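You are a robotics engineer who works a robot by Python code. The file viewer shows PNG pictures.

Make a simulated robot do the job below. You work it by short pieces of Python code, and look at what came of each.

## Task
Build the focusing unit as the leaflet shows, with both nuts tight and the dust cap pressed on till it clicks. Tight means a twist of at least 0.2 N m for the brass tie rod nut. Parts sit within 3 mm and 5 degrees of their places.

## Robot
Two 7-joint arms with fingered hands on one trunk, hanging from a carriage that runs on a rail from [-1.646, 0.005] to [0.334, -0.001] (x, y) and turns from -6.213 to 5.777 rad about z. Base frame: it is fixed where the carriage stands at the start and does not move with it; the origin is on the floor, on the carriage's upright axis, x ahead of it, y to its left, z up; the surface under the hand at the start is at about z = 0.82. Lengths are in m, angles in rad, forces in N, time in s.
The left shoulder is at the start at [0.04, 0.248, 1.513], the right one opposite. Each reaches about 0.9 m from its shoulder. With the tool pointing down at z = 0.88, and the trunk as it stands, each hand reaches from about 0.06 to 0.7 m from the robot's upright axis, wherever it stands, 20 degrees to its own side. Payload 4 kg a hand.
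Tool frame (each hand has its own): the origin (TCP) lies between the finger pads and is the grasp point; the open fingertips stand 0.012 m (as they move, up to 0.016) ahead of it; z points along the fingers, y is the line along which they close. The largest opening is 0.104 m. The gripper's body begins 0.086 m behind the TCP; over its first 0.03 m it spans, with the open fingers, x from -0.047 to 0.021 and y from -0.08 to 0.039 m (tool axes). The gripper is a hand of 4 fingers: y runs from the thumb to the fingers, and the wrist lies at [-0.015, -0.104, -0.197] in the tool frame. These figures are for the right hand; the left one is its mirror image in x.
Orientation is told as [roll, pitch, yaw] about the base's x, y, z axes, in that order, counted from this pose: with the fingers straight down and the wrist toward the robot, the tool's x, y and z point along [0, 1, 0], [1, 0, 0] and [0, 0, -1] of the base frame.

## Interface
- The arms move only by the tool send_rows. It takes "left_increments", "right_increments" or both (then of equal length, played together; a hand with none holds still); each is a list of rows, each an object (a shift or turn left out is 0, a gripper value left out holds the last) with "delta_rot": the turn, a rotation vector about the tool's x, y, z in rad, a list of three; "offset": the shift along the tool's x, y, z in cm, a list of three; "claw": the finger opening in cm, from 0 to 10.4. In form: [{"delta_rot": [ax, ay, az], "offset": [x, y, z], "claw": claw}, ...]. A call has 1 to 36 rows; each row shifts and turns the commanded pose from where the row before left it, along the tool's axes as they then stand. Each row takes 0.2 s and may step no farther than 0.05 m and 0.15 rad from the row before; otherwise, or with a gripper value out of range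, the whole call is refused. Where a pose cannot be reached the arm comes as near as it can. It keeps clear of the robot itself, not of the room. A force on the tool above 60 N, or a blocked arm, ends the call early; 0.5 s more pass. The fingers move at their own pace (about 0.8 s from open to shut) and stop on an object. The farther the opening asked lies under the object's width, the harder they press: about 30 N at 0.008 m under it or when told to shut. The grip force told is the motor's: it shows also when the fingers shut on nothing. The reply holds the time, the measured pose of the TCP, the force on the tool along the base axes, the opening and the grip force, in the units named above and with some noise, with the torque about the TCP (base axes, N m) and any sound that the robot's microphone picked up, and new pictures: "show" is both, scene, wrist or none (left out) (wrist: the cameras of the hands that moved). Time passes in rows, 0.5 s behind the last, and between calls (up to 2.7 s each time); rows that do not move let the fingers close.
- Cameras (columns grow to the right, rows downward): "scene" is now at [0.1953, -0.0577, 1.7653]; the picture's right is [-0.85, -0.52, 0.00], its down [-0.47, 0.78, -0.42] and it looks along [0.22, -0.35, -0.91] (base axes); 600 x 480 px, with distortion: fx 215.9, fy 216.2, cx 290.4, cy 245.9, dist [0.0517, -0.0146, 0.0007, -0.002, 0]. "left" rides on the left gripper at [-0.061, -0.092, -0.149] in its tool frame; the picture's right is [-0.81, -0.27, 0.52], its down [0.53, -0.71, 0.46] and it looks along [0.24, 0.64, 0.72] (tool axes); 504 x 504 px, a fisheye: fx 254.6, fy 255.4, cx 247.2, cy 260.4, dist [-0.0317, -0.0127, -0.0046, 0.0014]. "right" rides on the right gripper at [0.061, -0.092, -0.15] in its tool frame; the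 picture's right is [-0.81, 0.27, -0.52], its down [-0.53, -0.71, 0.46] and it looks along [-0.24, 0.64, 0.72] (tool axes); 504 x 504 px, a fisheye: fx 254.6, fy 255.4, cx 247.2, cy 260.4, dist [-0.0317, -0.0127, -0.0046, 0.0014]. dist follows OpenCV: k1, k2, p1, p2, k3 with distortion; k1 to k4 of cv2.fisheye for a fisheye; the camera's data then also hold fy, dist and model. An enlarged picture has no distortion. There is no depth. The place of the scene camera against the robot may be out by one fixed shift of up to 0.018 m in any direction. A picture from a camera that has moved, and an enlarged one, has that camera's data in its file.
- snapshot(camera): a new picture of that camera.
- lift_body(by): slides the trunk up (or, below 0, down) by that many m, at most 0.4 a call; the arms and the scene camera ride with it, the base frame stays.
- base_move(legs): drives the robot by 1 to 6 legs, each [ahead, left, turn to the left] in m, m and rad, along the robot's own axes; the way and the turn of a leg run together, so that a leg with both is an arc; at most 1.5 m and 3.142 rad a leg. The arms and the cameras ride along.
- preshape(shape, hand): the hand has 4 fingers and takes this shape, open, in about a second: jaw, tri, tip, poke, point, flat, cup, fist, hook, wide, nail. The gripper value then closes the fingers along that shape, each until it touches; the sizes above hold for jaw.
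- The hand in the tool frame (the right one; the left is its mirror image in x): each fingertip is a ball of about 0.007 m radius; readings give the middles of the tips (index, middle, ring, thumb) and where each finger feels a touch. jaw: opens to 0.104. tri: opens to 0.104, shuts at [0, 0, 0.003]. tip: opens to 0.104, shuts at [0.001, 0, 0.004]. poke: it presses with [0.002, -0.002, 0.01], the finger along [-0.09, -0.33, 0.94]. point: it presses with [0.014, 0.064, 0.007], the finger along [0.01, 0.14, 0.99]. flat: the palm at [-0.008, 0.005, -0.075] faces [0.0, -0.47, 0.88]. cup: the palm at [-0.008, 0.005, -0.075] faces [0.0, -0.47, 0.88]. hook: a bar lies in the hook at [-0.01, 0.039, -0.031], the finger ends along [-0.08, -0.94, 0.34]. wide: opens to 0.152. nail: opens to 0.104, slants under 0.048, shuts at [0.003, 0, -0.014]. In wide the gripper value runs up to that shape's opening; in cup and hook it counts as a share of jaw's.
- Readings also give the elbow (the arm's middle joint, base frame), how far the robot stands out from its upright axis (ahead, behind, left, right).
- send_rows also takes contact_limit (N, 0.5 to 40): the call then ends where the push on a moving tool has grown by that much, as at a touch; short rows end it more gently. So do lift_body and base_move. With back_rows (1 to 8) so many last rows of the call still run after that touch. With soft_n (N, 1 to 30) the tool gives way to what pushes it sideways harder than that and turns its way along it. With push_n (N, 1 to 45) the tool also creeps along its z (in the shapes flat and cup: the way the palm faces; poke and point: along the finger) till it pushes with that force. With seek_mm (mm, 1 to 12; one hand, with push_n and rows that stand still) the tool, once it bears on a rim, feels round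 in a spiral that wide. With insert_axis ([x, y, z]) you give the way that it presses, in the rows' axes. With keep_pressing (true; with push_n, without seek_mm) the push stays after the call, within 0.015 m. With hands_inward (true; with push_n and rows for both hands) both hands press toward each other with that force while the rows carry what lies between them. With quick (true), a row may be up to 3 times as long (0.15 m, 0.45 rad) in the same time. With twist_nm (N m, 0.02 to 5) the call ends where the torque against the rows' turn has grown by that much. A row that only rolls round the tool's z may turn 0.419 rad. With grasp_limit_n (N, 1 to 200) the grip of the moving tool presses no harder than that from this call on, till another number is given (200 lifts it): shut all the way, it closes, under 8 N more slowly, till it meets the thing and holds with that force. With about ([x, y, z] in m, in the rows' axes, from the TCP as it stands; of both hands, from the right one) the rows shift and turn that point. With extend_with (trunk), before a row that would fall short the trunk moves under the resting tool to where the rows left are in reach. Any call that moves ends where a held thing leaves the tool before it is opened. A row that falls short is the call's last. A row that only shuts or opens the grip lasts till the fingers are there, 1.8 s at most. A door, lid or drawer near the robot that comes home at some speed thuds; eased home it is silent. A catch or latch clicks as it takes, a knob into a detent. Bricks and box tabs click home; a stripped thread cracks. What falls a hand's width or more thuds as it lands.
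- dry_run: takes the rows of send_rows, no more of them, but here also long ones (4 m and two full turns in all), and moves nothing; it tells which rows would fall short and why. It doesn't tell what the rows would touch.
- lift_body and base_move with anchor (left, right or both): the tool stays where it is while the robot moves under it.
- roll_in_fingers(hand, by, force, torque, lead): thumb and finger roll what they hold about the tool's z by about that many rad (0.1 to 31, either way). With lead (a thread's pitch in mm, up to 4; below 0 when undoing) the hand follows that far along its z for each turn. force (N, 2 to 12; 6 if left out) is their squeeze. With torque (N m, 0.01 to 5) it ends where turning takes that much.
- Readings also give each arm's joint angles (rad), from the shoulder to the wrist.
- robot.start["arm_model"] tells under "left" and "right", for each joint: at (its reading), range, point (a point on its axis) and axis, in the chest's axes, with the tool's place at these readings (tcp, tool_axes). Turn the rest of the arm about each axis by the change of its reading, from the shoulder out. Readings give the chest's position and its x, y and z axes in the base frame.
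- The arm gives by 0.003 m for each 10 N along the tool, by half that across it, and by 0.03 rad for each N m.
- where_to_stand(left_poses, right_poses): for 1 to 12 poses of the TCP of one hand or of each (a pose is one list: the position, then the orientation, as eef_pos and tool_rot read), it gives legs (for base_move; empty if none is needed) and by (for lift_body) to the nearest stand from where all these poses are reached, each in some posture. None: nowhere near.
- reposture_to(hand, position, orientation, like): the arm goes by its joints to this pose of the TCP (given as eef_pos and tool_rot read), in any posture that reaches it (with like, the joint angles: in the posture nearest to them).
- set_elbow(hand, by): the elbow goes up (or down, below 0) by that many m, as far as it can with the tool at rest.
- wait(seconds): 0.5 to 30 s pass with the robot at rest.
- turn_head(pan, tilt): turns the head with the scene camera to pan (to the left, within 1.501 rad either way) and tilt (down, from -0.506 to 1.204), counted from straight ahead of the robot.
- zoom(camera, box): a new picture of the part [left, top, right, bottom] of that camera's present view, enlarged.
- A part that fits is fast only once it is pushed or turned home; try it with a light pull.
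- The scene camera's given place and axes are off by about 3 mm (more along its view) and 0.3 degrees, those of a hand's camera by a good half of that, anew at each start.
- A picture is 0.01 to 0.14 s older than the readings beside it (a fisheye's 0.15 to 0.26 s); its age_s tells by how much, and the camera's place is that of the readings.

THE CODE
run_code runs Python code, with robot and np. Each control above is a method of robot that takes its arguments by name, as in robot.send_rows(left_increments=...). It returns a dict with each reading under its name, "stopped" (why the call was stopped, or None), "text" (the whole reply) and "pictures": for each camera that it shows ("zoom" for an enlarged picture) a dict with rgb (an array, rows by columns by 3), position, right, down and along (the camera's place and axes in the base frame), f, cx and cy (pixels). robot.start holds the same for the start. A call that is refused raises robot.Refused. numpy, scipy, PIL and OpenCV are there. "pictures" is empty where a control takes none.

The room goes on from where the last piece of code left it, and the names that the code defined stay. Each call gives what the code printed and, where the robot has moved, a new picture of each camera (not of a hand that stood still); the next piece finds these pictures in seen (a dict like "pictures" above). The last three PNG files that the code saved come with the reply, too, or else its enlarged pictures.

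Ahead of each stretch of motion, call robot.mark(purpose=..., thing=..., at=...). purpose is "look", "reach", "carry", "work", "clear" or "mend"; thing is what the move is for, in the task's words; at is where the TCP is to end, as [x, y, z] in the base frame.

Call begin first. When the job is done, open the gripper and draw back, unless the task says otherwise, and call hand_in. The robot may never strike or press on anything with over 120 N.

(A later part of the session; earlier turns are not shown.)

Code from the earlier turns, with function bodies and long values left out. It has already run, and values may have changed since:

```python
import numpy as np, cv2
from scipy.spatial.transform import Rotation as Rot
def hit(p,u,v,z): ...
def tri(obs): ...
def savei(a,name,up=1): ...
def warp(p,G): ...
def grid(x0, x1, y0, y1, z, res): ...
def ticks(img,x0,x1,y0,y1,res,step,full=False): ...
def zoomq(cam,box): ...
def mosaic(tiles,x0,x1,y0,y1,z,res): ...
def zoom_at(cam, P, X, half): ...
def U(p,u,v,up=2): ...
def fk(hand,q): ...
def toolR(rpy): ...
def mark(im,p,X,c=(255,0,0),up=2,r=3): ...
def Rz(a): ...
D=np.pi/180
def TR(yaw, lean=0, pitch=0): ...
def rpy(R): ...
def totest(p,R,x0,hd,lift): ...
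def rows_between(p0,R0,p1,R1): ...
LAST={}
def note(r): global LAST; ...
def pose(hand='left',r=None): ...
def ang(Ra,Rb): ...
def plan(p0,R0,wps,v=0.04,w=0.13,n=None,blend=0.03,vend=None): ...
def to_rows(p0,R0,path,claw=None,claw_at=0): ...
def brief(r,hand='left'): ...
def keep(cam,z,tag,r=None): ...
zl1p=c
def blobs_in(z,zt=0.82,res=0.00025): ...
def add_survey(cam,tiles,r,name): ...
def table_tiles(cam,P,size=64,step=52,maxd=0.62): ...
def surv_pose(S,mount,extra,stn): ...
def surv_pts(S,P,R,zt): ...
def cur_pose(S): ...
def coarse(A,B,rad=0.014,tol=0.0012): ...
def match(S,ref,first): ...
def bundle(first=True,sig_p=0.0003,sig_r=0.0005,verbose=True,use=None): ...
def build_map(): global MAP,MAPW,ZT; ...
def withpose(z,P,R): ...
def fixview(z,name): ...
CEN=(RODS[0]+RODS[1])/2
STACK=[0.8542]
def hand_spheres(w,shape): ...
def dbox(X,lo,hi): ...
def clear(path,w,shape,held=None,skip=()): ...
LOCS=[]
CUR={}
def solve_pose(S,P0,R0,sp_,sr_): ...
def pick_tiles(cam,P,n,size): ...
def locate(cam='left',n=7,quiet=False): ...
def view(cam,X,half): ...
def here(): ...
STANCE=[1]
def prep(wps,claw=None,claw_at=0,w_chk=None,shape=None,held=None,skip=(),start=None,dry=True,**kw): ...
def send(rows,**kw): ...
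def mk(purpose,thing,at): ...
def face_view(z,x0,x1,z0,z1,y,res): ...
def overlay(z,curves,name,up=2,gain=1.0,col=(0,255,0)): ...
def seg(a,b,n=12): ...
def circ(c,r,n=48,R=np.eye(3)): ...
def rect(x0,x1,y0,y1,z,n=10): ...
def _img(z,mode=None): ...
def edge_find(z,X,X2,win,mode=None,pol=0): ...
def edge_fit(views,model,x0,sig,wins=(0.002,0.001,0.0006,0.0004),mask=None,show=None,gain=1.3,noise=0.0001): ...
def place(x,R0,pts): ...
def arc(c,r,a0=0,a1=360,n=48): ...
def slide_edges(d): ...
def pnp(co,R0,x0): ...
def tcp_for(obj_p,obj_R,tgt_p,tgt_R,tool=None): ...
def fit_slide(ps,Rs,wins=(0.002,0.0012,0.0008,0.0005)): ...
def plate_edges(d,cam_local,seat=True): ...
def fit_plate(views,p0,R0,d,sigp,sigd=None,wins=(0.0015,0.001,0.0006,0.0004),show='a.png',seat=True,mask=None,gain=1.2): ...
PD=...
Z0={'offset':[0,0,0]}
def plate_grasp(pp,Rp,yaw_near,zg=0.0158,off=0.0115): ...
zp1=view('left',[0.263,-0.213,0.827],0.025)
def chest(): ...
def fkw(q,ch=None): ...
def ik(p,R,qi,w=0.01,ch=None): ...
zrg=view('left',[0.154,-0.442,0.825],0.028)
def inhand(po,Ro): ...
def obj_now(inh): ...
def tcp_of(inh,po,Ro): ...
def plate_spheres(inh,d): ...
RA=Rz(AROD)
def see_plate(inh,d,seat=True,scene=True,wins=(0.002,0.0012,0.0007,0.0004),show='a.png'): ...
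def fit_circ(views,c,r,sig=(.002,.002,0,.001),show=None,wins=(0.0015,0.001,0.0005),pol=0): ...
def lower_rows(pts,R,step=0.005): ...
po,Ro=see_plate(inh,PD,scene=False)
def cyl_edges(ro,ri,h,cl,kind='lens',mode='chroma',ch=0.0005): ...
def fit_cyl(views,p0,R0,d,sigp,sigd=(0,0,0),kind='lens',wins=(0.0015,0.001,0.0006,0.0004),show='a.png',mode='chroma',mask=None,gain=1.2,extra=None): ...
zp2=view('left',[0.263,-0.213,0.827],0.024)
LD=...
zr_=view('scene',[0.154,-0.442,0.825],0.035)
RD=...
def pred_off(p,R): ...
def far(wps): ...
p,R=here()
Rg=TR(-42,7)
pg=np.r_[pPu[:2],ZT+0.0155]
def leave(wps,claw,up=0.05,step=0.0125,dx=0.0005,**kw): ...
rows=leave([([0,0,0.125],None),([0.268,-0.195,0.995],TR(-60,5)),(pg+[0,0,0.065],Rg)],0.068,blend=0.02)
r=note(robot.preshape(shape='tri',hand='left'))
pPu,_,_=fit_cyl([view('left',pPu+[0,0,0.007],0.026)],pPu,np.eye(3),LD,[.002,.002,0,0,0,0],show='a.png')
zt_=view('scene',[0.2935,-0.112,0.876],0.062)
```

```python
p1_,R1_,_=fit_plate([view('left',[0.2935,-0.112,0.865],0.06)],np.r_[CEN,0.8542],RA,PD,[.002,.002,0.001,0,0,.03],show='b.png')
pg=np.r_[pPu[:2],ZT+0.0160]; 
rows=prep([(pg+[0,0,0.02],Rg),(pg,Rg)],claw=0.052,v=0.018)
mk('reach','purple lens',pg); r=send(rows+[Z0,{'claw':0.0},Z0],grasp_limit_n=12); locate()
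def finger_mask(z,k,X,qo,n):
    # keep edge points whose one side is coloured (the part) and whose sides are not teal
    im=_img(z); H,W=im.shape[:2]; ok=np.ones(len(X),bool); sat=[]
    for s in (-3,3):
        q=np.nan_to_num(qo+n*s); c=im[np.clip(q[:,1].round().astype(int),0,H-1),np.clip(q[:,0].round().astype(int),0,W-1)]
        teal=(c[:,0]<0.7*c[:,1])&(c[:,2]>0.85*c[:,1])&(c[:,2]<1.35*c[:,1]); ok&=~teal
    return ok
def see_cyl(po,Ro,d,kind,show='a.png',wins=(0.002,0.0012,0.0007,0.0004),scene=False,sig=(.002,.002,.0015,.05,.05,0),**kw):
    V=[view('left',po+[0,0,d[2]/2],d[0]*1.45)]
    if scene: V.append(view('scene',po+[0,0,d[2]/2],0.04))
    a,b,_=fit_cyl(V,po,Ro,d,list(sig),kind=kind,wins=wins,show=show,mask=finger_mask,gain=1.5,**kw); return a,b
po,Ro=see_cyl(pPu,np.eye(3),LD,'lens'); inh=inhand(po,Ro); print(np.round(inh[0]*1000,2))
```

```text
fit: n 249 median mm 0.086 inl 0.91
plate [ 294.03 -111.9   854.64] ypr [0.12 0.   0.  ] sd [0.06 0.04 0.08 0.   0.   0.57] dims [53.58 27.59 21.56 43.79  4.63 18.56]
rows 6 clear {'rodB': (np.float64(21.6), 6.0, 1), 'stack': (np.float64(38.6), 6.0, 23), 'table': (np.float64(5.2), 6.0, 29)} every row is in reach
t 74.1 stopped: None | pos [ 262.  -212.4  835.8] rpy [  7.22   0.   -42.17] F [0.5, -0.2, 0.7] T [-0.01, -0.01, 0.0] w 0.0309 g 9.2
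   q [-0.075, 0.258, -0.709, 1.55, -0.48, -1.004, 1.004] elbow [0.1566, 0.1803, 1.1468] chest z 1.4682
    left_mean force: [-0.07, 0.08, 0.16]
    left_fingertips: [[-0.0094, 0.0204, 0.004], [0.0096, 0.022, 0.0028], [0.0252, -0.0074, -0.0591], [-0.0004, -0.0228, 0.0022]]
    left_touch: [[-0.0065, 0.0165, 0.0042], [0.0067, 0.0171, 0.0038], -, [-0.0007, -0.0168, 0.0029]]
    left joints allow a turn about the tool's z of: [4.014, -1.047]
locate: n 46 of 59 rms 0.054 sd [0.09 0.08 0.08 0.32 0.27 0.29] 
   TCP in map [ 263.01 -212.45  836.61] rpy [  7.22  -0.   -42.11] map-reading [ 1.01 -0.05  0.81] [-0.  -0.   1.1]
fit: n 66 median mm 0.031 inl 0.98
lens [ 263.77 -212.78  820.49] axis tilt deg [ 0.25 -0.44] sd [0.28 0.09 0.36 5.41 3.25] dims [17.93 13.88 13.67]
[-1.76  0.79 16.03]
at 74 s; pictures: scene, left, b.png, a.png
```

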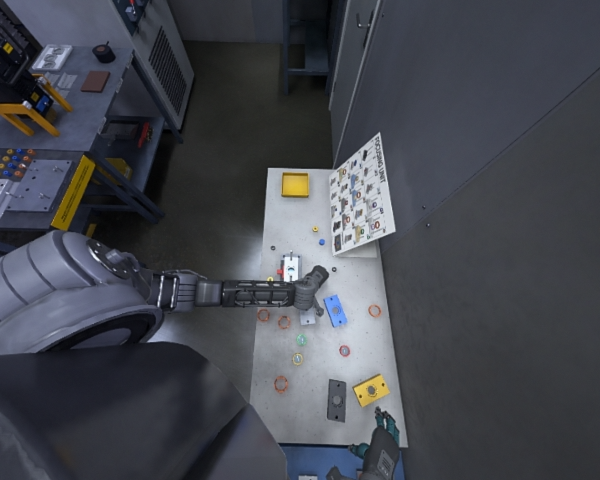

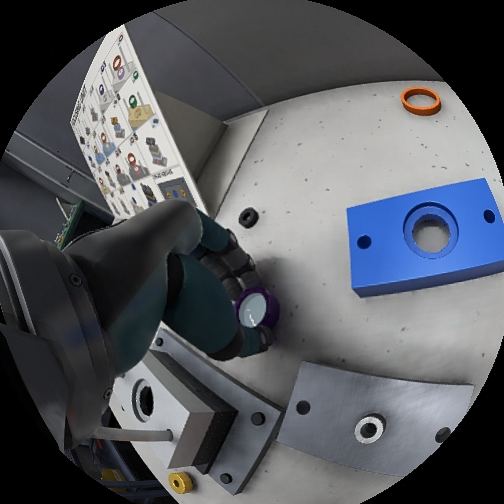

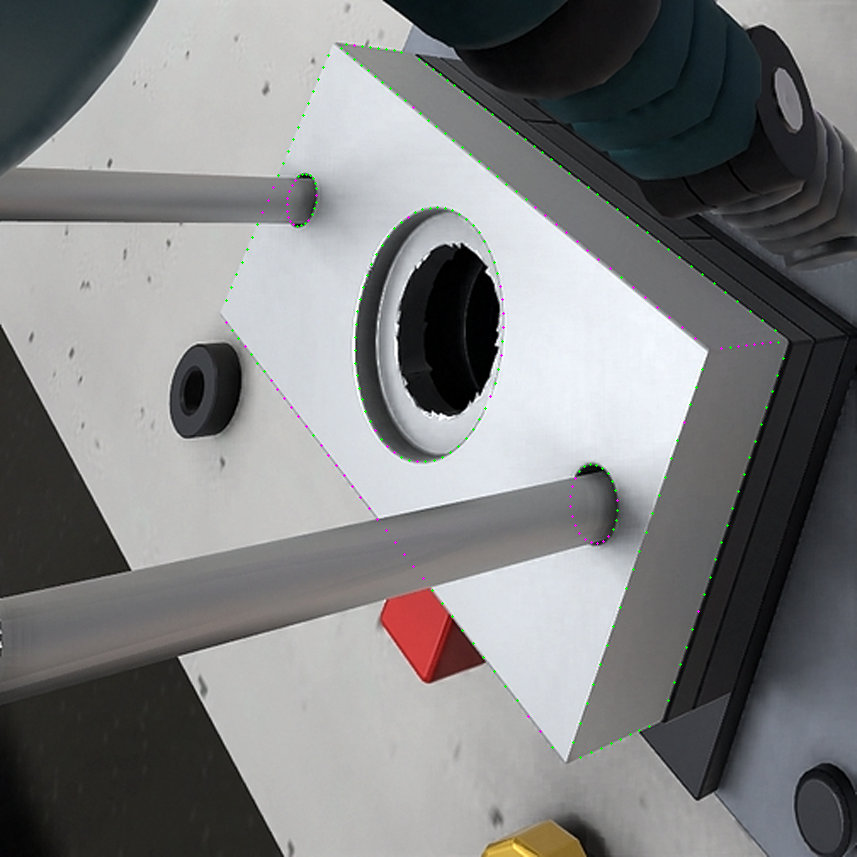

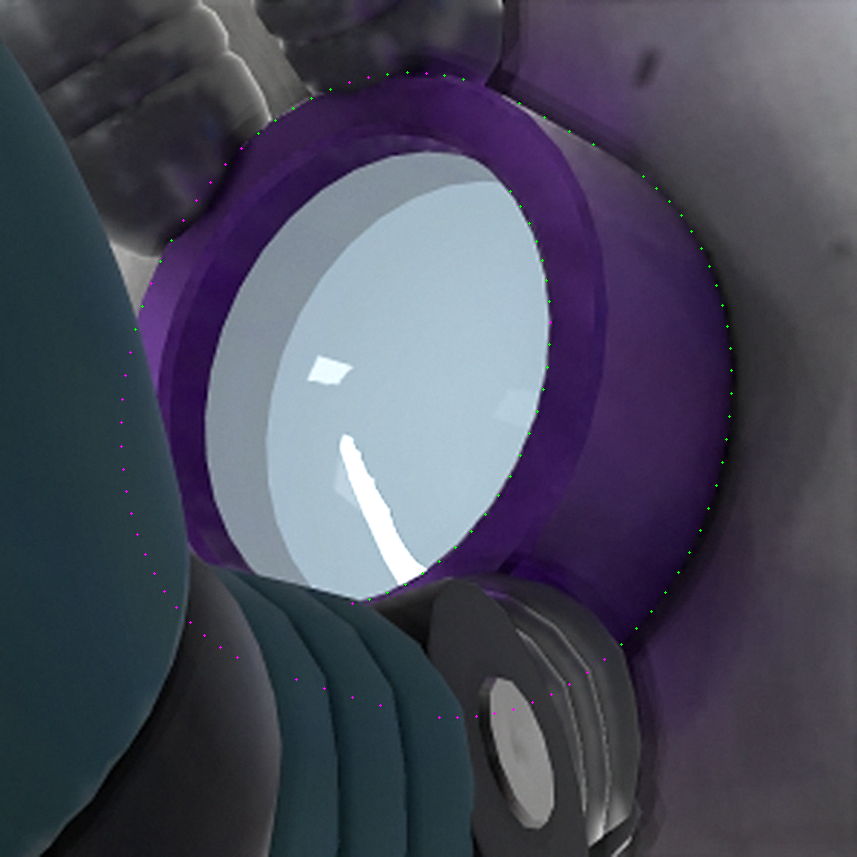

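```python
STACK[0]=0.8546+PD[2]; SEAT=np.array([0.29403,-0.1118,STACK[0]])
def round_target(inh,pt,yaw):
    """tool pose that holds a round part upright at pt, with the tool's y at this yaw"""
    a=inh[1][:,2]; R0=TR(yaw); v=R0@a; ax=np.cross(v,[0,0,1]); R=Rot.from_rotvec(ax/np.linalg.norm(ax)*np.arccos(np.clip(v[2],-1,1))).as_matrix()@R0
    return np.array(pt)-R@inh[0],R
def cyl_spheres(inh,d):
    pts=arc([0,0,0.003],d[0]-0.003,n=13); return inh[0]+pts@inh[1].T,np.full(len(pts),0.003)
pT,RT=round_target(inh,SEAT+[0,0,0.025],-90); p,R=here(); print(np.round(rpy(RT)/D,2))
rows=prep(far([(p+[0,-0.003,0.06],R),([0.280,-0.18,0.975],TR(-70,7)),(pT+[0,0,0.065],RT),(pT,RT)]),held=cyl_spheres(inh,LD),w_chk=0.036,blend=0.02,v=0.032)
print(clear([(pT,RT),(pT-[0,0,0.029],RT)],0.036,'tri'))
mk('carry','purple lens',pT); r=send(rows+[Z0]); locate()
po,Ro=see_cyl(*obj_now(inh),LD,'lens'); inh=inhand(po,Ro); print(np.round(inh[0]*1000,2))
```

```text
[  7.06  -0.48 -90.03]
rows 12 clear {'rodA': (np.float64(4.8), 10.5, 35), 'rodB': (np.float64(13.4), 12.0, 16), 'stack': (np.float64(25.4), 12.0, 37), 'table': (np.float64(-0.2), 0.0, 47)} every row is in reach
{'rodA': (np.float64(3.7), 1.0, 18), 'rodB': (np.float64(5.9), 1.0, 16), 'stack': (np.float64(1.5), 1.0, 29)}
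t 76.9 stopped: None | pos [ 290.6 -109.6  914.9] rpy [  6.99  -0.57 -90.07] F [0.8, -0.6, -0.1] T [0.04, 0.01, 0.0] w 0.0279 g 11.7
   q [-0.133, 0.958, -0.749, 1.99, 0.29, -0.569, 0.232] elbow [0.2924, 0.3153, 1.2624] chest z 1.4683
    left_fingertips: [[-0.0094, 0.0204, 0.004], [0.009, 0.0226, 0.0042], [0.0251, -0.0036, -0.0653], [0.0001, -0.0227, 0.0029]]
    left_touch: [[-0.0065, 0.0174, 0.004], [0.0069, 0.0171, 0.0036], -, [-0.0002, -0.0169, 0.003]]
    left joints allow a turn about the tool's z of: [4.189, -1.745]
locate: n 148 of 183 rms 0.069 sd [0.04 0.03 0.03 0.09 0.06 0.07] 
   TCP in map [ 292.36 -110.38  919.59] rpy [  6.92  -0.56 -90.05] map-reading [ 1.76 -0.78  4.69] [0.2 1.2 0.3]
fit: n 53 median mm 0.027 inl 0.96
lens [ 292.96 -110.88  903.67] axis tilt deg [-1.05  0.13] sd [0.14 0.25 0.32 5.06 4.69] dims [17.93 13.88 13.67]
[-1.32  0.35 15.88]
at 77 s; pictures: scene, left, a.png
```

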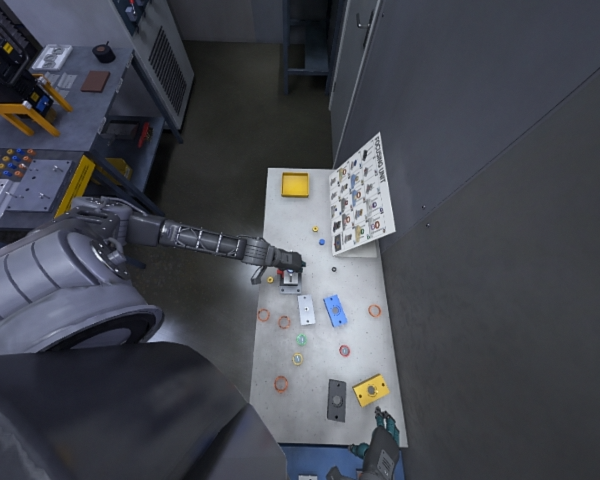

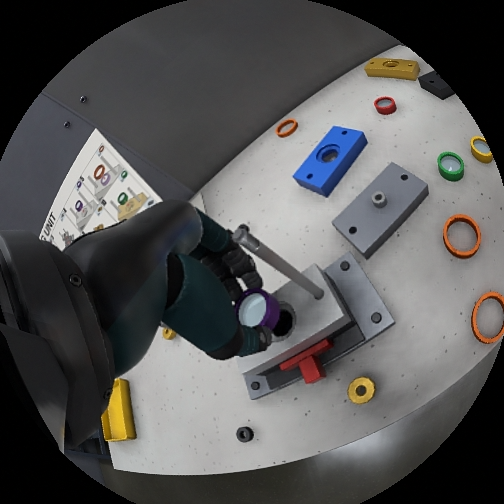

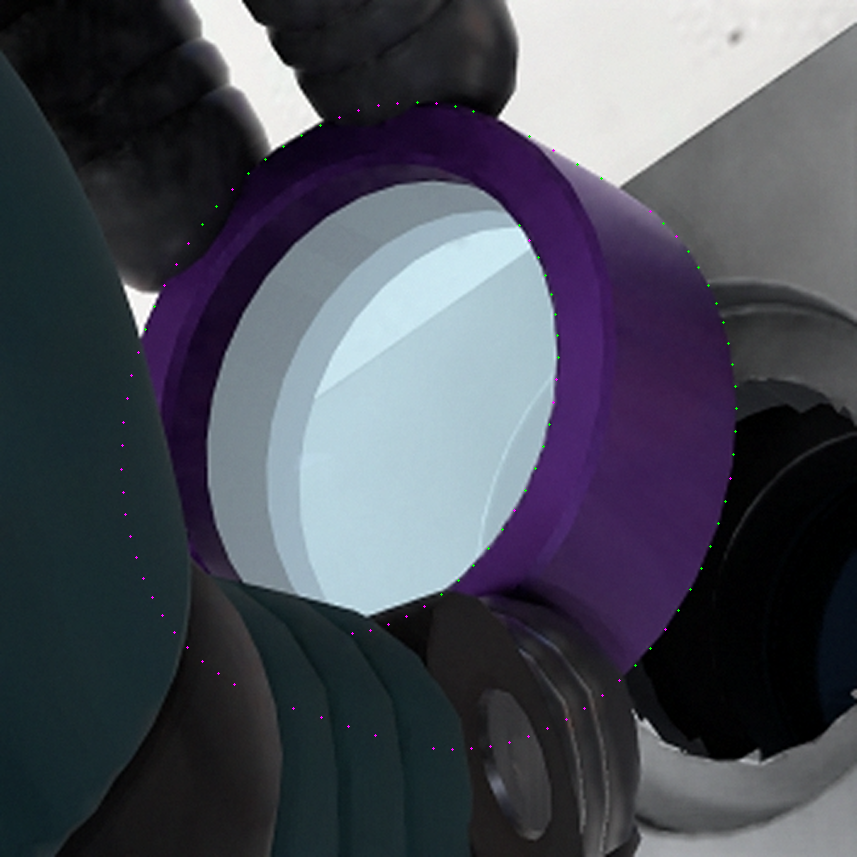

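```python
locate(); print(CUR['left']['pic']['age_s'],CUR['left']['pic']['position'],seen['left']['position'],LOCS[-2]['position'])
po,Ro=see_cyl(*obj_now(inh),LD,'lens'); print(np.round(inhand(po,Ro)[0]*1000,2))
```

```text
locate: n 148 of 184 rms 0.068 sd [0.04 0.03 0.03 0.09 0.06 0.07] 
   TCP in map [ 292.36 -110.38  919.59] rpy [  6.92  -0.56 -90.05] map-reading [ 1.76 -0.78  4.69] [0.3 1.2 0.3]
0.187 [ 0.2116 -0.0166  1.0552] [ 0.2116 -0.0166  1.0552] [ 0.2116 -0.0166  1.0552]
fit: n 58 median mm 0.025 inl 1.0
lens [ 292.93 -110.81  903.79] axis tilt deg [-1.12  0.16] sd [0.12 0.19 0.26 4.34 4.32] dims [17.93 13.88 13.67]
[-1.33  0.28 15.77]
at 77 s; pictures: a.png
```

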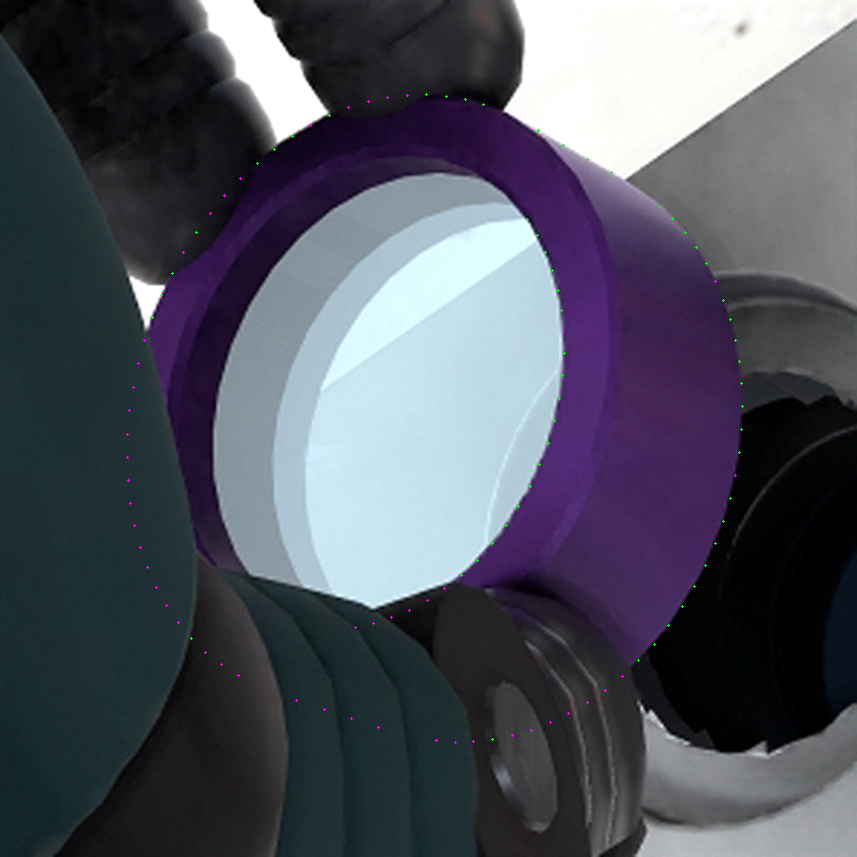

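```python
LOCS.pop(); LOCS.pop()
ZZ=[Z0]*3
note(robot.wait(seconds=0.5)); locate()
po,Ro=see_cyl(*obj_now(inh),LD,'lens'); inh=inhand(po,Ro); print(np.round(inh[0]*1000,2))
def see_seat(zplate,show='b.png',d=None):
    d=PD if d is None else d
    z=view('left',[*CEN,zplate+0.012],0.06); return fit_plate([z],np.r_[CEN,zplate],RA,d,[.001,.001,0.0005,0,0,.01],show=show,mask=finger_mask,wins=(0.0012,0.0008,0.0005,0.0003))
ps_,_,_=see_seat(0.8546); SEAT[:2]=(SEAT[:2]+ps_[:2])/2
pT,RT=round_target(inh,SEAT+[0,0,0.0015],-90)
rows=lower_rows([(pT+[0,0,0.015],0.005),(pT+[0,0,0.002],0.005),(pT,0.002)],RT)
mk('carry','purple lens',pT); r=send(rows+ZZ,contact_limit=4); locate()
po,Ro=see_cyl(*obj_now(inh),LD,'lens'); print('off mm',np.round((po-SEAT)*1000,2))
```

```text
locate: n 143 of 182 rms 0.058 sd [0.04 0.03 0.03 0.08 0.07 0.07] 
   TCP in map [ 292.31 -110.74  915.96] rpy [  6.99  -0.54 -90.  ] map-reading [ 1.61 -1.24  0.96] [ 0.5 -0.1  1.2]
fit: n 59 median mm 0.031 inl 1.0
lens [ 292.83 -111.32  900.06] axis tilt deg [-1.19  0.1 ] sd [0.13 0.23 0.31 4.72 4.46] dims [17.93 13.88 13.67]
[-1.42  0.43 15.85]
fit: n 198 median mm 0.069 inl 0.96
plate [ 294.11 -111.54  854.98] ypr [0.05 0.   0.  ] sd [0.03 0.04 0.09 0.   0.   0.58] dims [53.58 27.59 21.56 43.79  4.63 18.56]
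t 79.6 stopped: None | pos [ 293.  -110.6  894.3] rpy [  5.67  -0.52 -90.01] F [-0.6, 0.7, -0.7] T [0.02, 0.01, -0.01] w 0.0277 g 12.1
   q [-0.105, 0.932, -0.782, 1.908, 0.33, -0.511, 0.199] elbow [0.2895, 0.3073, 1.2572] chest z 1.4683
    left_mean force: [0.28, 0.33, 0.2]
    left_fingertips: [[-0.0094, 0.0204, 0.004], [0.009, 0.0226, 0.0042], [0.0251, -0.0036, -0.0653], [0.0001, -0.0227, 0.0029]]
    left_touch: [[-0.0071, 0.0183, 0.0044], [0.0068, 0.0168, 0.0031], -, [-0.0003, -0.017, 0.003]]
    left joints allow a turn about the tool's z of: [4.189, -1.745]
locate: n 138 of 178 rms 0.064 sd [0.04 0.03 0.02 0.07 0.06 0.06] 
   TCP in map [ 294.76 -110.67  893.91] rpy [  5.64  -0.6  -89.95] map-reading [ 1.76 -0.07 -0.39] [-1.4  0.5  1.2]
fit: n 58 median mm 0.023 inl 0.98
lens [ 294.9  -111.38  877.89] axis tilt deg [0.36 0.13] sd [0.13 0.24 0.34 4.53 4.34] dims [17.93 13.88 13.67]
off mm [0.83 0.29 1.72]
at 80 s; pictures: scene, left, b.png, a.png
```

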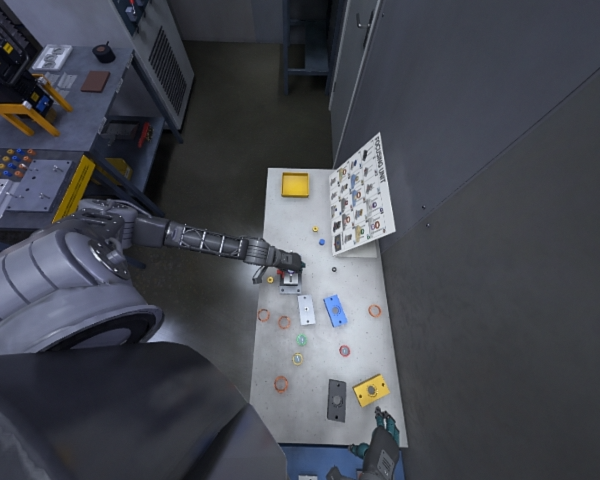

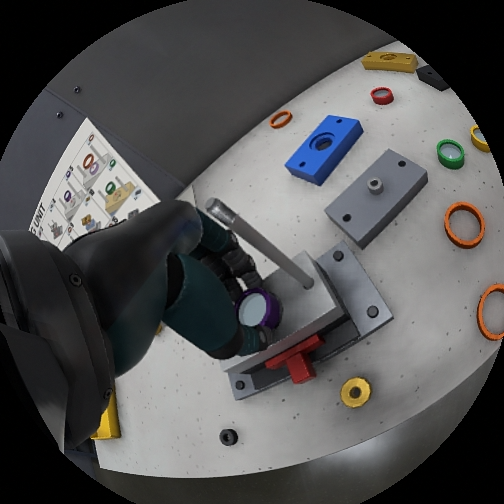

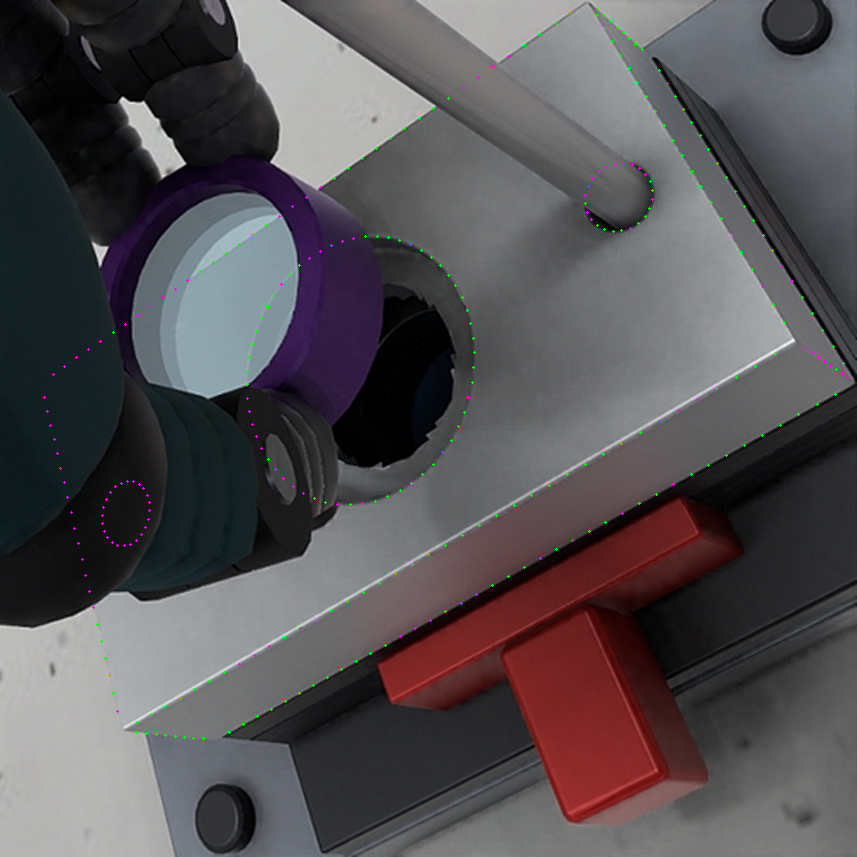

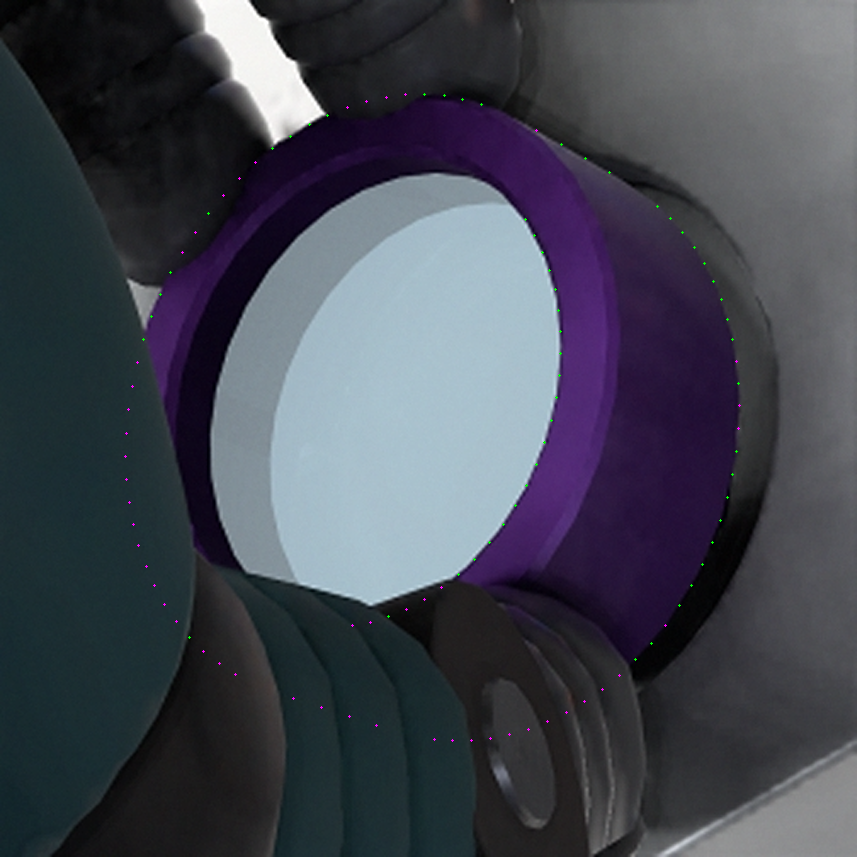

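```python
inh=inhand(po,Ro); p,R=here(); dxy=(SEAT-po)*[1,1,0]
rows=lower_rows([(p+dxy-[0,0,0.0005],0.0007),(p+dxy-[0,0,0.0065],0.0012)],R)
mk('carry','purple lens',p+dxy-[0,0,0.005]); r=send(rows+ZZ,contact_limit=3); locate()
po,Ro=see_cyl(*obj_now(inh),LD,'lens'); print('off mm',np.round((po-SEAT)*1000,2))
```

```text
t 82.0 stopped: stopped in row 9 (left hand): the force on the tool changed by as much as was asked; the commanded pose now lies on the row's line, as far along as the tool got | pos [ 293.6 -110.5  889.7] rpy [  5.67  -0.63 -90.01] F [-0.3, 0.5, 0.1] T [0.0, 0.03, -0.03] w 0.0295 g 12.3
   q [-0.099, 0.922, -0.787, 1.89, 0.33, -0.504, 0.194] elbow [0.2899, 0.3032, 1.2515] chest z 1.4683
    left_fingertips: [[-0.0094, 0.0204, 0.004], [0.009, 0.0211, 0.003], [0.0251, -0.0036, -0.0653], [-0.0008, -0.0229, 0.0034]]
    left_touch: [[-0.0078, 0.0169, 0.0052], [0.0069, 0.0168, 0.0028], -, [-0.0014, -0.0165, 0.0024]]
    left joints allow a turn about the tool's z of: [4.189, -1.571]
    stopped in row 9 (left hand): the force on the tool changed by as much as was asked; the commanded pose now lies on the row's line, as far along as the tool got
locate: n 132 of 167 rms 0.061 sd [0.04 0.03 0.02 0.08 0.07 0.07] 
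   TCP in map [ 295.13 -111.62  889.47] rpy [  5.6   -0.64 -89.94] map-reading [ 1.53 -1.12 -0.23] [-0.1  1.2  1.2]
fit: n 55 median mm 0.048 inl 0.85
lens [ 295.41 -114.28  869.91] axis tilt deg [3.87 0.8 ] sd [0.21 0.41 0.68 6.37 8.37] dims [17.93 13.88 13.67]
off mm [ 1.34 -2.61 -6.25]
at 82 s; pictures: scene, left, a.png
```

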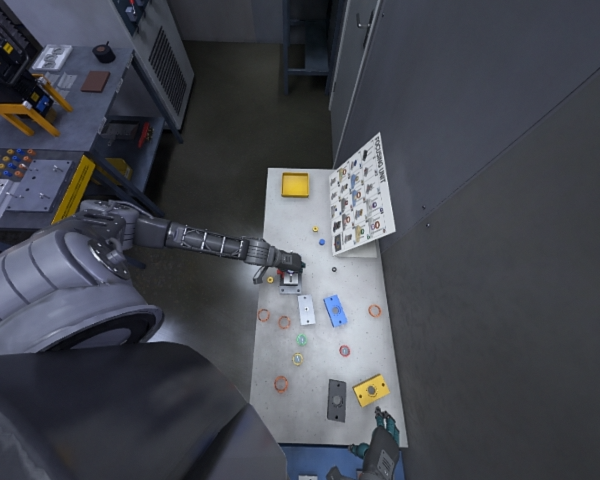

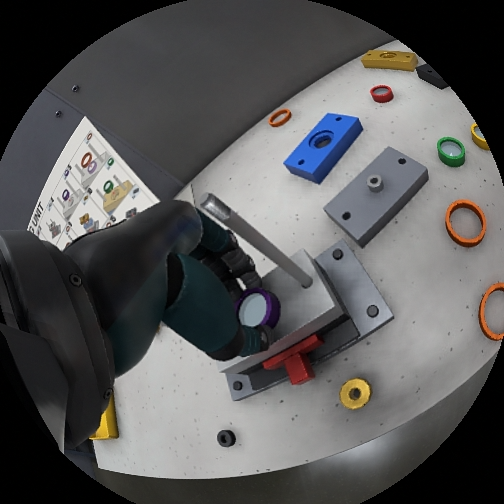

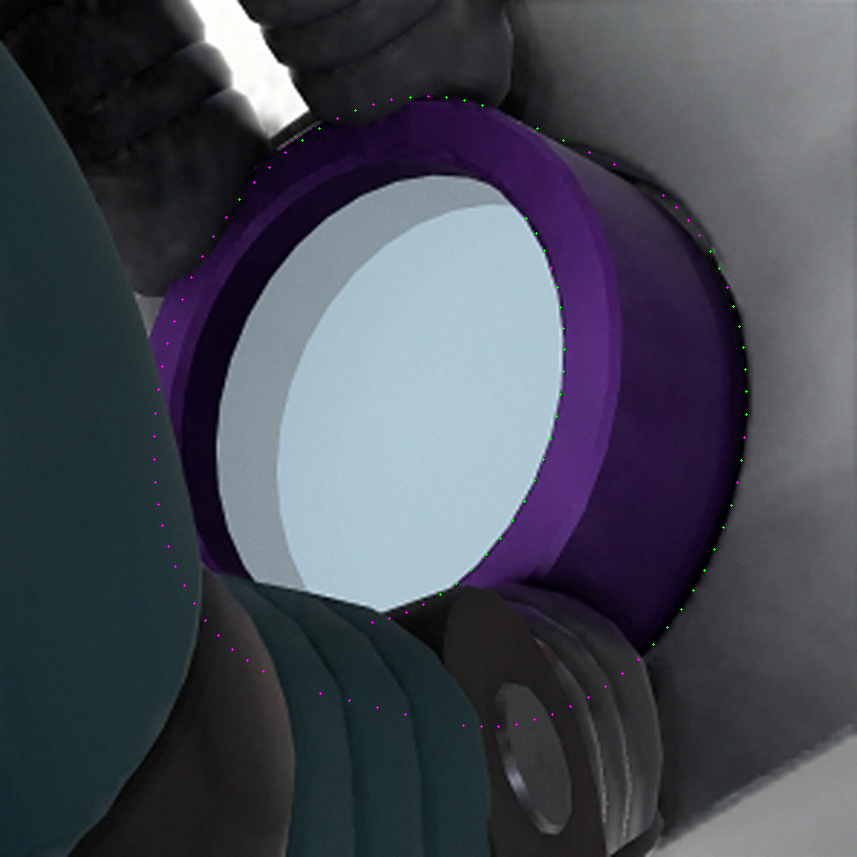

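```python
locate('scene',n=4)
def find_cyl(guess,d,kind,show=None,half=0.04):
    z=view('scene',np.r_[guess,ZT+0.005],half)
    return fit_cyl([z],np.r_[guess,ZT],np.eye(3),d,[.004,.004,0,0,0,0],kind=kind,wins=(0.003,0.002,0.001,0.0006),show=show)[0]
pRa=find_cyl([0.101,-0.0895],RD,'ring')
Rg=TR(-90,6.5); pg=np.r_[pRa[:2],ZT+0.0140]
p,R=here()
rows=leave([([0,0,0.115],None),([0.215,-0.105,1.012],Rg),(pg+[0.02,0,0.09],Rg),(pg+[0,0,0.035],Rg)],0.058,blend=0.02,up=0.04,dx=-0.0005)
mk('clear','purple lens',p+[0,0,0.115]); r=send(rows+[Z0,Z0]); locate(); locate('scene',n=4)
pRa,_,_=fit_cyl([view('left',pRa+[0,0,0.005],0.03)],pRa,np.eye(3),RD,[.002,.002,0,0,0,0],kind='ring',mask=finger_mask,show='a.png')
zl_=view('scene',SEAT+[0,0,0.005],0.04); savei(zl_['rgb'],'b.png',1.5)
```

```text
locate scene n 260 of 286 rms 0.092 [ 1.9  4.6 -7.3 -4.8  0.6 -4.3]
fit: n 106 median mm 0.102 inl 0.98
ring [101.54 -90.28 820.56] axis tilt deg [0. 0.] sd [0.03 0.03 0.   0.   0.  ] dims [22.45 18.5   8.91]
rows 17 {'rodA': (np.float64(0.2), 0.0, 18), 'rodB': (np.float64(9.4), 1.25, 16), 'stack': (np.float64(5.9), 0.0, 29), 'table': (np.float64(37.6), 15.0, 29)} every row is in reach
t 86.7 stopped: None | pos [101.2 -88.6 868.7] rpy [  6.19  -0.11 -90.01] F [0.7, -0.5, 0.1] T [0.0, 0.01, 0.02] w 0.058 g 0.1
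   q [-0.424, 0.639, -0.859, 1.984, -0.351, -0.658, 0.464] elbow [0.1718, 0.3286, 1.2094] chest z 1.4683
    left_mean force: [0.19, -0.35, 0.07]
    left_fingertips: [[-0.0085, 0.036, 0.0039], [0.0094, 0.0362, 0.004], [0.0249, -0.0068, -0.0543], [-0.0005, -0.0372, 0.0037]]
    left joints allow a turn about the tool's z of: [4.538, -1.222]
locate: n 144 of 156 rms 0.063 sd [0.03 0.03 0.03 0.07 0.07 0.07] 
   TCP in map [102.98 -90.26 868.39] rpy [  6.24  -0.14 -89.94] map-reading [ 1.78 -1.66 -0.31] [-0.5 -1.   1.2]
locate scene n 260 of 284 rms 0.093 [ 2.   4.6 -7.2 -4.6  0.6 -4.3]
fit: n 113 median mm 0.025 inl 1.0
ring [101.58 -90.21 820.56] axis tilt deg [0. 0.] sd [0.02 0.02 0.   0.   0.  ] dims [22.45 18.5   8.91]
at 87 s; pictures: scene, left, a.png, b.png
```

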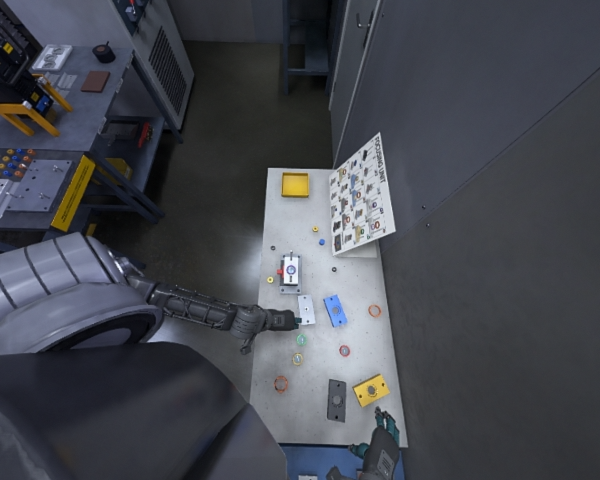

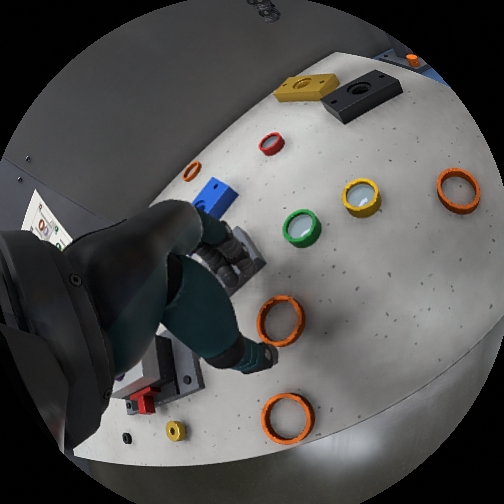

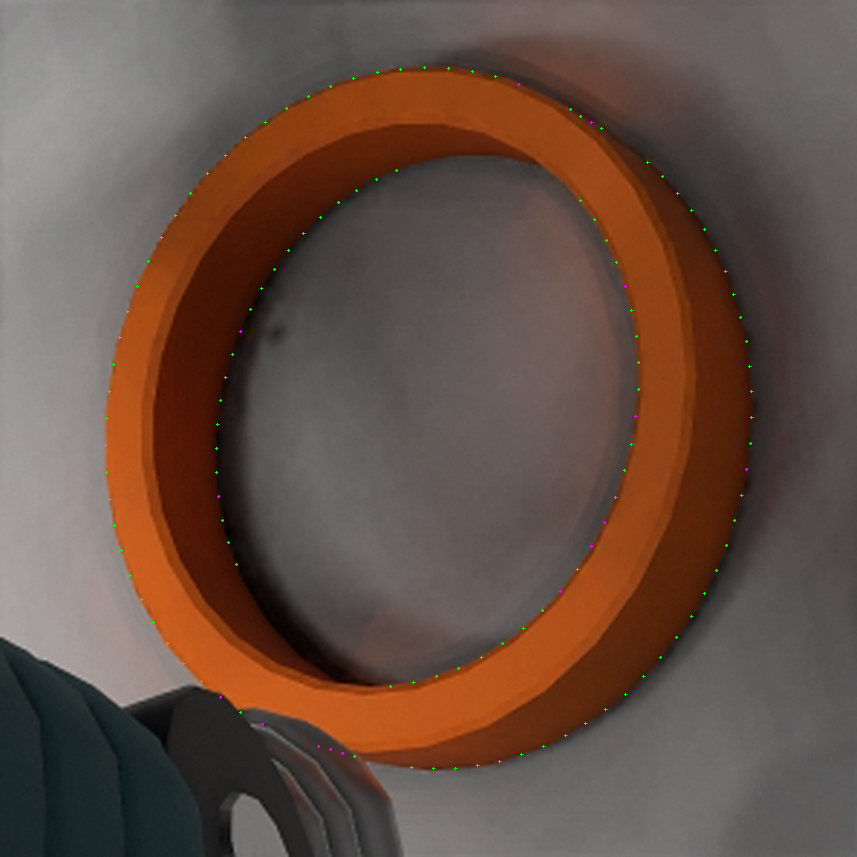

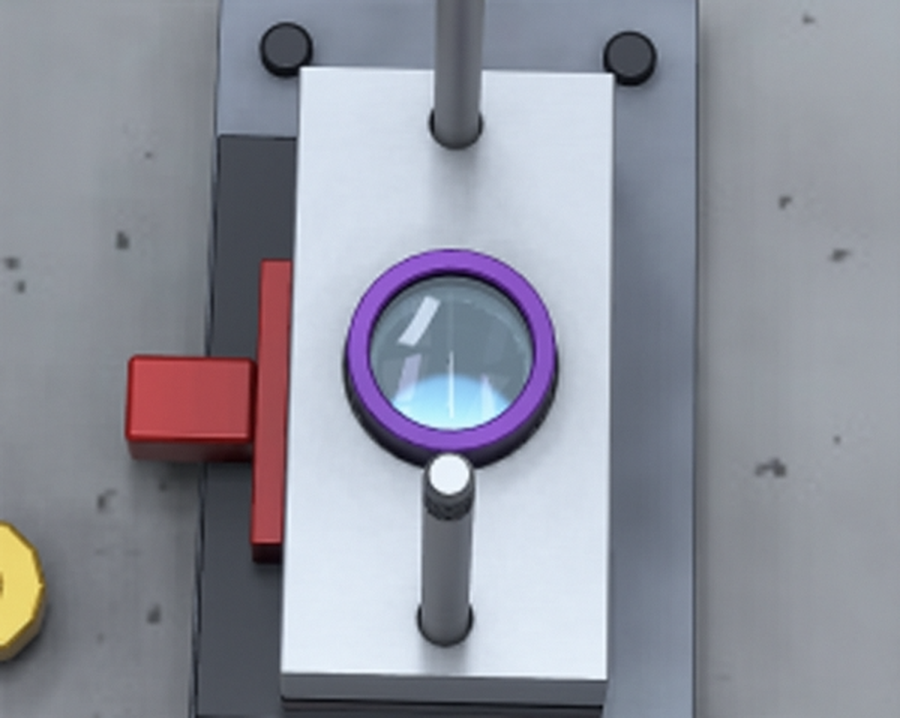

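```python
pg=np.r_[pRa[:2],ZT+0.0131]+Rg@[-0.0003,-0.0003,0]*[1,1,0]
rows=prep([(pg,Rg)],v=0.011)
mk('reach','orange ring',pg); r=send(rows+[Z0,{'claw':0.0},Z0],grasp_limit_n=10); locate()
po,Ro=see_cyl(pRa,np.eye(3),RD,'ring'); inh=inhand(po,Ro); print(np.round(inh[0]*1000,2))
```

```text
rows 5 clear {'table': (np.float64(2.3), 5.0, 29)} every row is in reach
t 89.7 stopped: None | pos [ 99.2 -89.  832.9] rpy [  6.82  -0.23 -89.9 ] F [-0.9, -0.1, 0.8] T [0.01, 0.0, 0.01] w 0.038 g 10.1
   q [-0.4, 0.59, -0.874, 1.857, -0.412, -0.588, 0.51] elbow [0.1678, 0.3155, 1.1995] chest z 1.4681
    left_mean force: [-0.32, -0.05, 0.49]
    left_fingertips: [[-0.0076, 0.0249, 0.0044], [0.0085, 0.0263, 0.0045], [0.0251, -0.0069, -0.0605], [0.0, -0.0263, 0.003]]
    left_touch: [[-0.0073, 0.0214, 0.0049], [0.0072, 0.0211, 0.0057], -, [0.0003, -0.0226, 0.0037]]
    left joints allow a turn about the tool's z of: [4.538, -1.047]
locate: n 98 of 109 rms 0.074 sd [0.06 0.03 0.04 0.08 0.15 0.12] 
   TCP in map [101.57 -90.38 834.34] rpy [  6.76  -0.12 -89.94] map-reading [ 2.37 -1.38  1.44] [ 1.8  1.1 -0.7]
fit: n 75 median mm 0.029 inl 0.96
ring [101.48 -90.2  820.96] axis tilt deg [0.31 0.14] sd [0.14 0.19 0.28 2.63 2.9 ] dims [22.45 18.5   8.91]
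[-1.67 -0.2  13.28]
at 90 s; pictures: scene, left, a.png
```

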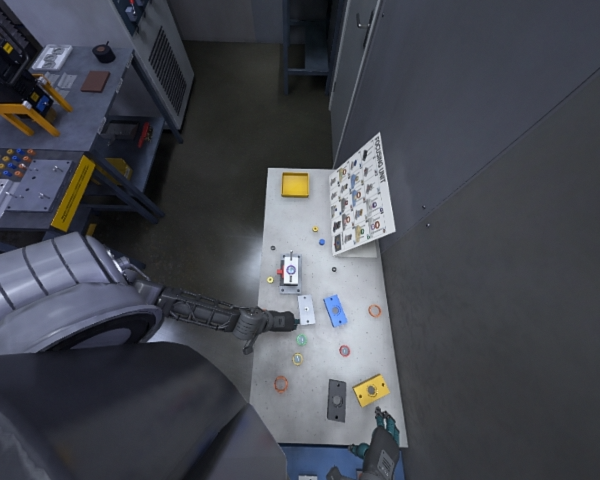

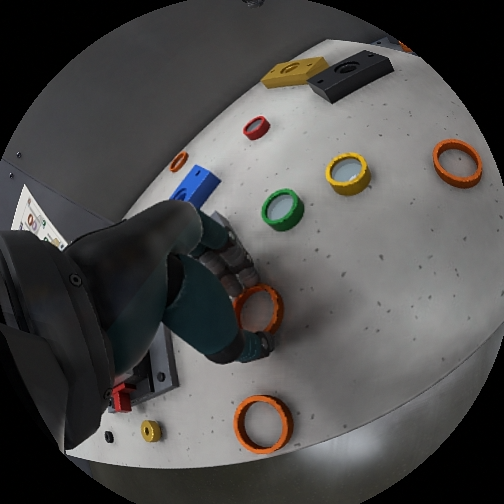

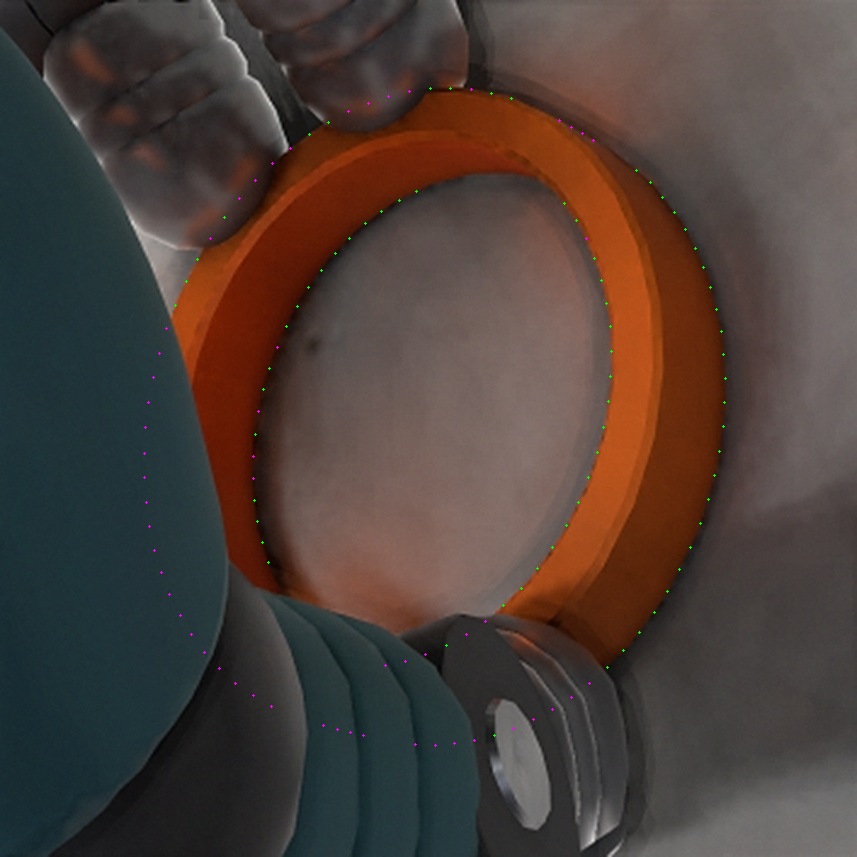

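```python
def carry(wps,held,w,lift=(0.003,0.008,0.016),v=0.032,**kw):
    p,R=here(); first=[(p+[0,0,h],R) for h in lift]
    w_=far([(p+np.array(a[0]) if a[1] is None else a[0],R if a[1] is None else a[1]) for a in wps])
    path=first+plan(first[-1][0],R,w_,v=v,**kw); rows=to_rows(p,R,path)+ZZ
    print('rows',len(rows),clear([(p,R)]+path,w,LAST['left_shape'],held),robot.dry_run(left_increments=rows)['text'].split('\n')[0]); return rows
inh=inhand(np.r_[po[:2],ZT],np.eye(3))
LTOP=STACK[0]+0.0097
pT,RT=round_target(inh,[SEAT[0]-0.0005,SEAT[1],LTOP+0.02],-90)
rows=carry([([0.005,0,0.08],None),([0.19,-0.105,1.018],RT),(pT+[-0.005,0,0.10],RT),(pT+[0,0,0.05],RT),(pT,RT)],cyl_spheres(inh,RD),0.045,blend=0.02)
mk('carry','orange ring',pT); r=send(rows); locate()
po,Ro=see_cyl(*obj_now(inh),RD,'ring'); inh=inhand(po,Ro); print(np.round(inh[0]*1000,2))
def top_edges(d,cl,E):
    ro,ri,h=d; az=np.arctan2(cl[1],cl[0])/D
    return [E[0]]+[e for e in E[2:]]
def see_lens_seated(zplate_top,show='b.png',scene=True):
    p0=np.r_[SEAT[:2],zplate_top-0.004]; V=[view('left',p0+[0,0,0.01],0.027)]
    if scene: V.append(view('scene',p0+[0,0,0.01],0.04))
    def ex(d,cl,E):
        az=np.arctan2(cl[1],cl[0])/D
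        return [E[0],E[-1],(arc([0,0,d[2]-0.0005],d[0],az-60,az+60,24),None,0)]+[(e[0][2:],e[1],e[2]) for e in E[2:-1]]
    return fit_cyl(V,p0,np.eye(3),LD,[.001,.001,.001,.01,.01,0],kind='lens',wins=(0.0012,0.0008,0.0005,0.0003),show=show,mask=finger_mask,gain=1.5,extra=ex)[0]
pl_=see_lens_seated(STACK[0],scene=False)
```

```text
rows 20 {'rodA': (np.float64(5.1), 15.75, 35), 'rodB': (np.float64(15.8), 13.75, 43), 'stack': (np.float64(30.9), 17.0, 37), 'table': (np.float64(0.0), 0.0, 37)} every row is in reach
t 93.0 stopped: stopped in row 15 (left hand): the held thing left the tool; the commanded pose is now the measured one | pos [ 276.8 -112.  1013.8] rpy [  6.7   -0.29 -89.9 ] F [0.2, 0.5, 0.0] T [0.0, 0.04, 0.03] w 0.0174 g 0.0
   q [-0.164, 1.094, -0.635, 2.295, 0.368, -0.777, 0.302] elbow [0.314, 0.3314, 1.3012] chest z 1.4681
    left_fingertips: [[-0.0091, 0.0158, 0.0042], [0.0087, 0.0151, 0.0043], [0.0251, -0.0075, -0.0561], [0.0002, -0.0154, 0.0029]]
    left joints allow a turn about the tool's z of: [4.363, -2.269]
    stopped in row 15 (left hand): the held thing left the tool; the commanded pose is now the measured one
locate: n 212 of 258 rms 0.068 sd [0.04 0.04 0.03 0.1  0.06 0.06] 
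   TCP in map [ 277.42 -112.31 1013.94] rpy [  6.72  -0.12 -89.93] map-reading [ 0.62 -0.31  0.14] [ 2.9 -0.4 -0.5]
fit: n 22 median mm 0.034 inl 0.91
ring [ 275.87 -112.36 1001.91] axis tilt deg [10.39  6.05] sd [ 0.28  0.43  0.57  8.09 11.13] dims [22.45 18.5   8.91]
[-2.95  0.02 11.77]
fit: n 77 median mm 0.024 inl 1.0
lens [ 294.79 -111.65  871.52] axis tilt deg [ 0.07 -0.22] sd [0.17 0.17 0.38 4.56 4.35] dims [17.93 13.88 13.67]
at 93 s; pictures: scene, left, a.png, b.png
```

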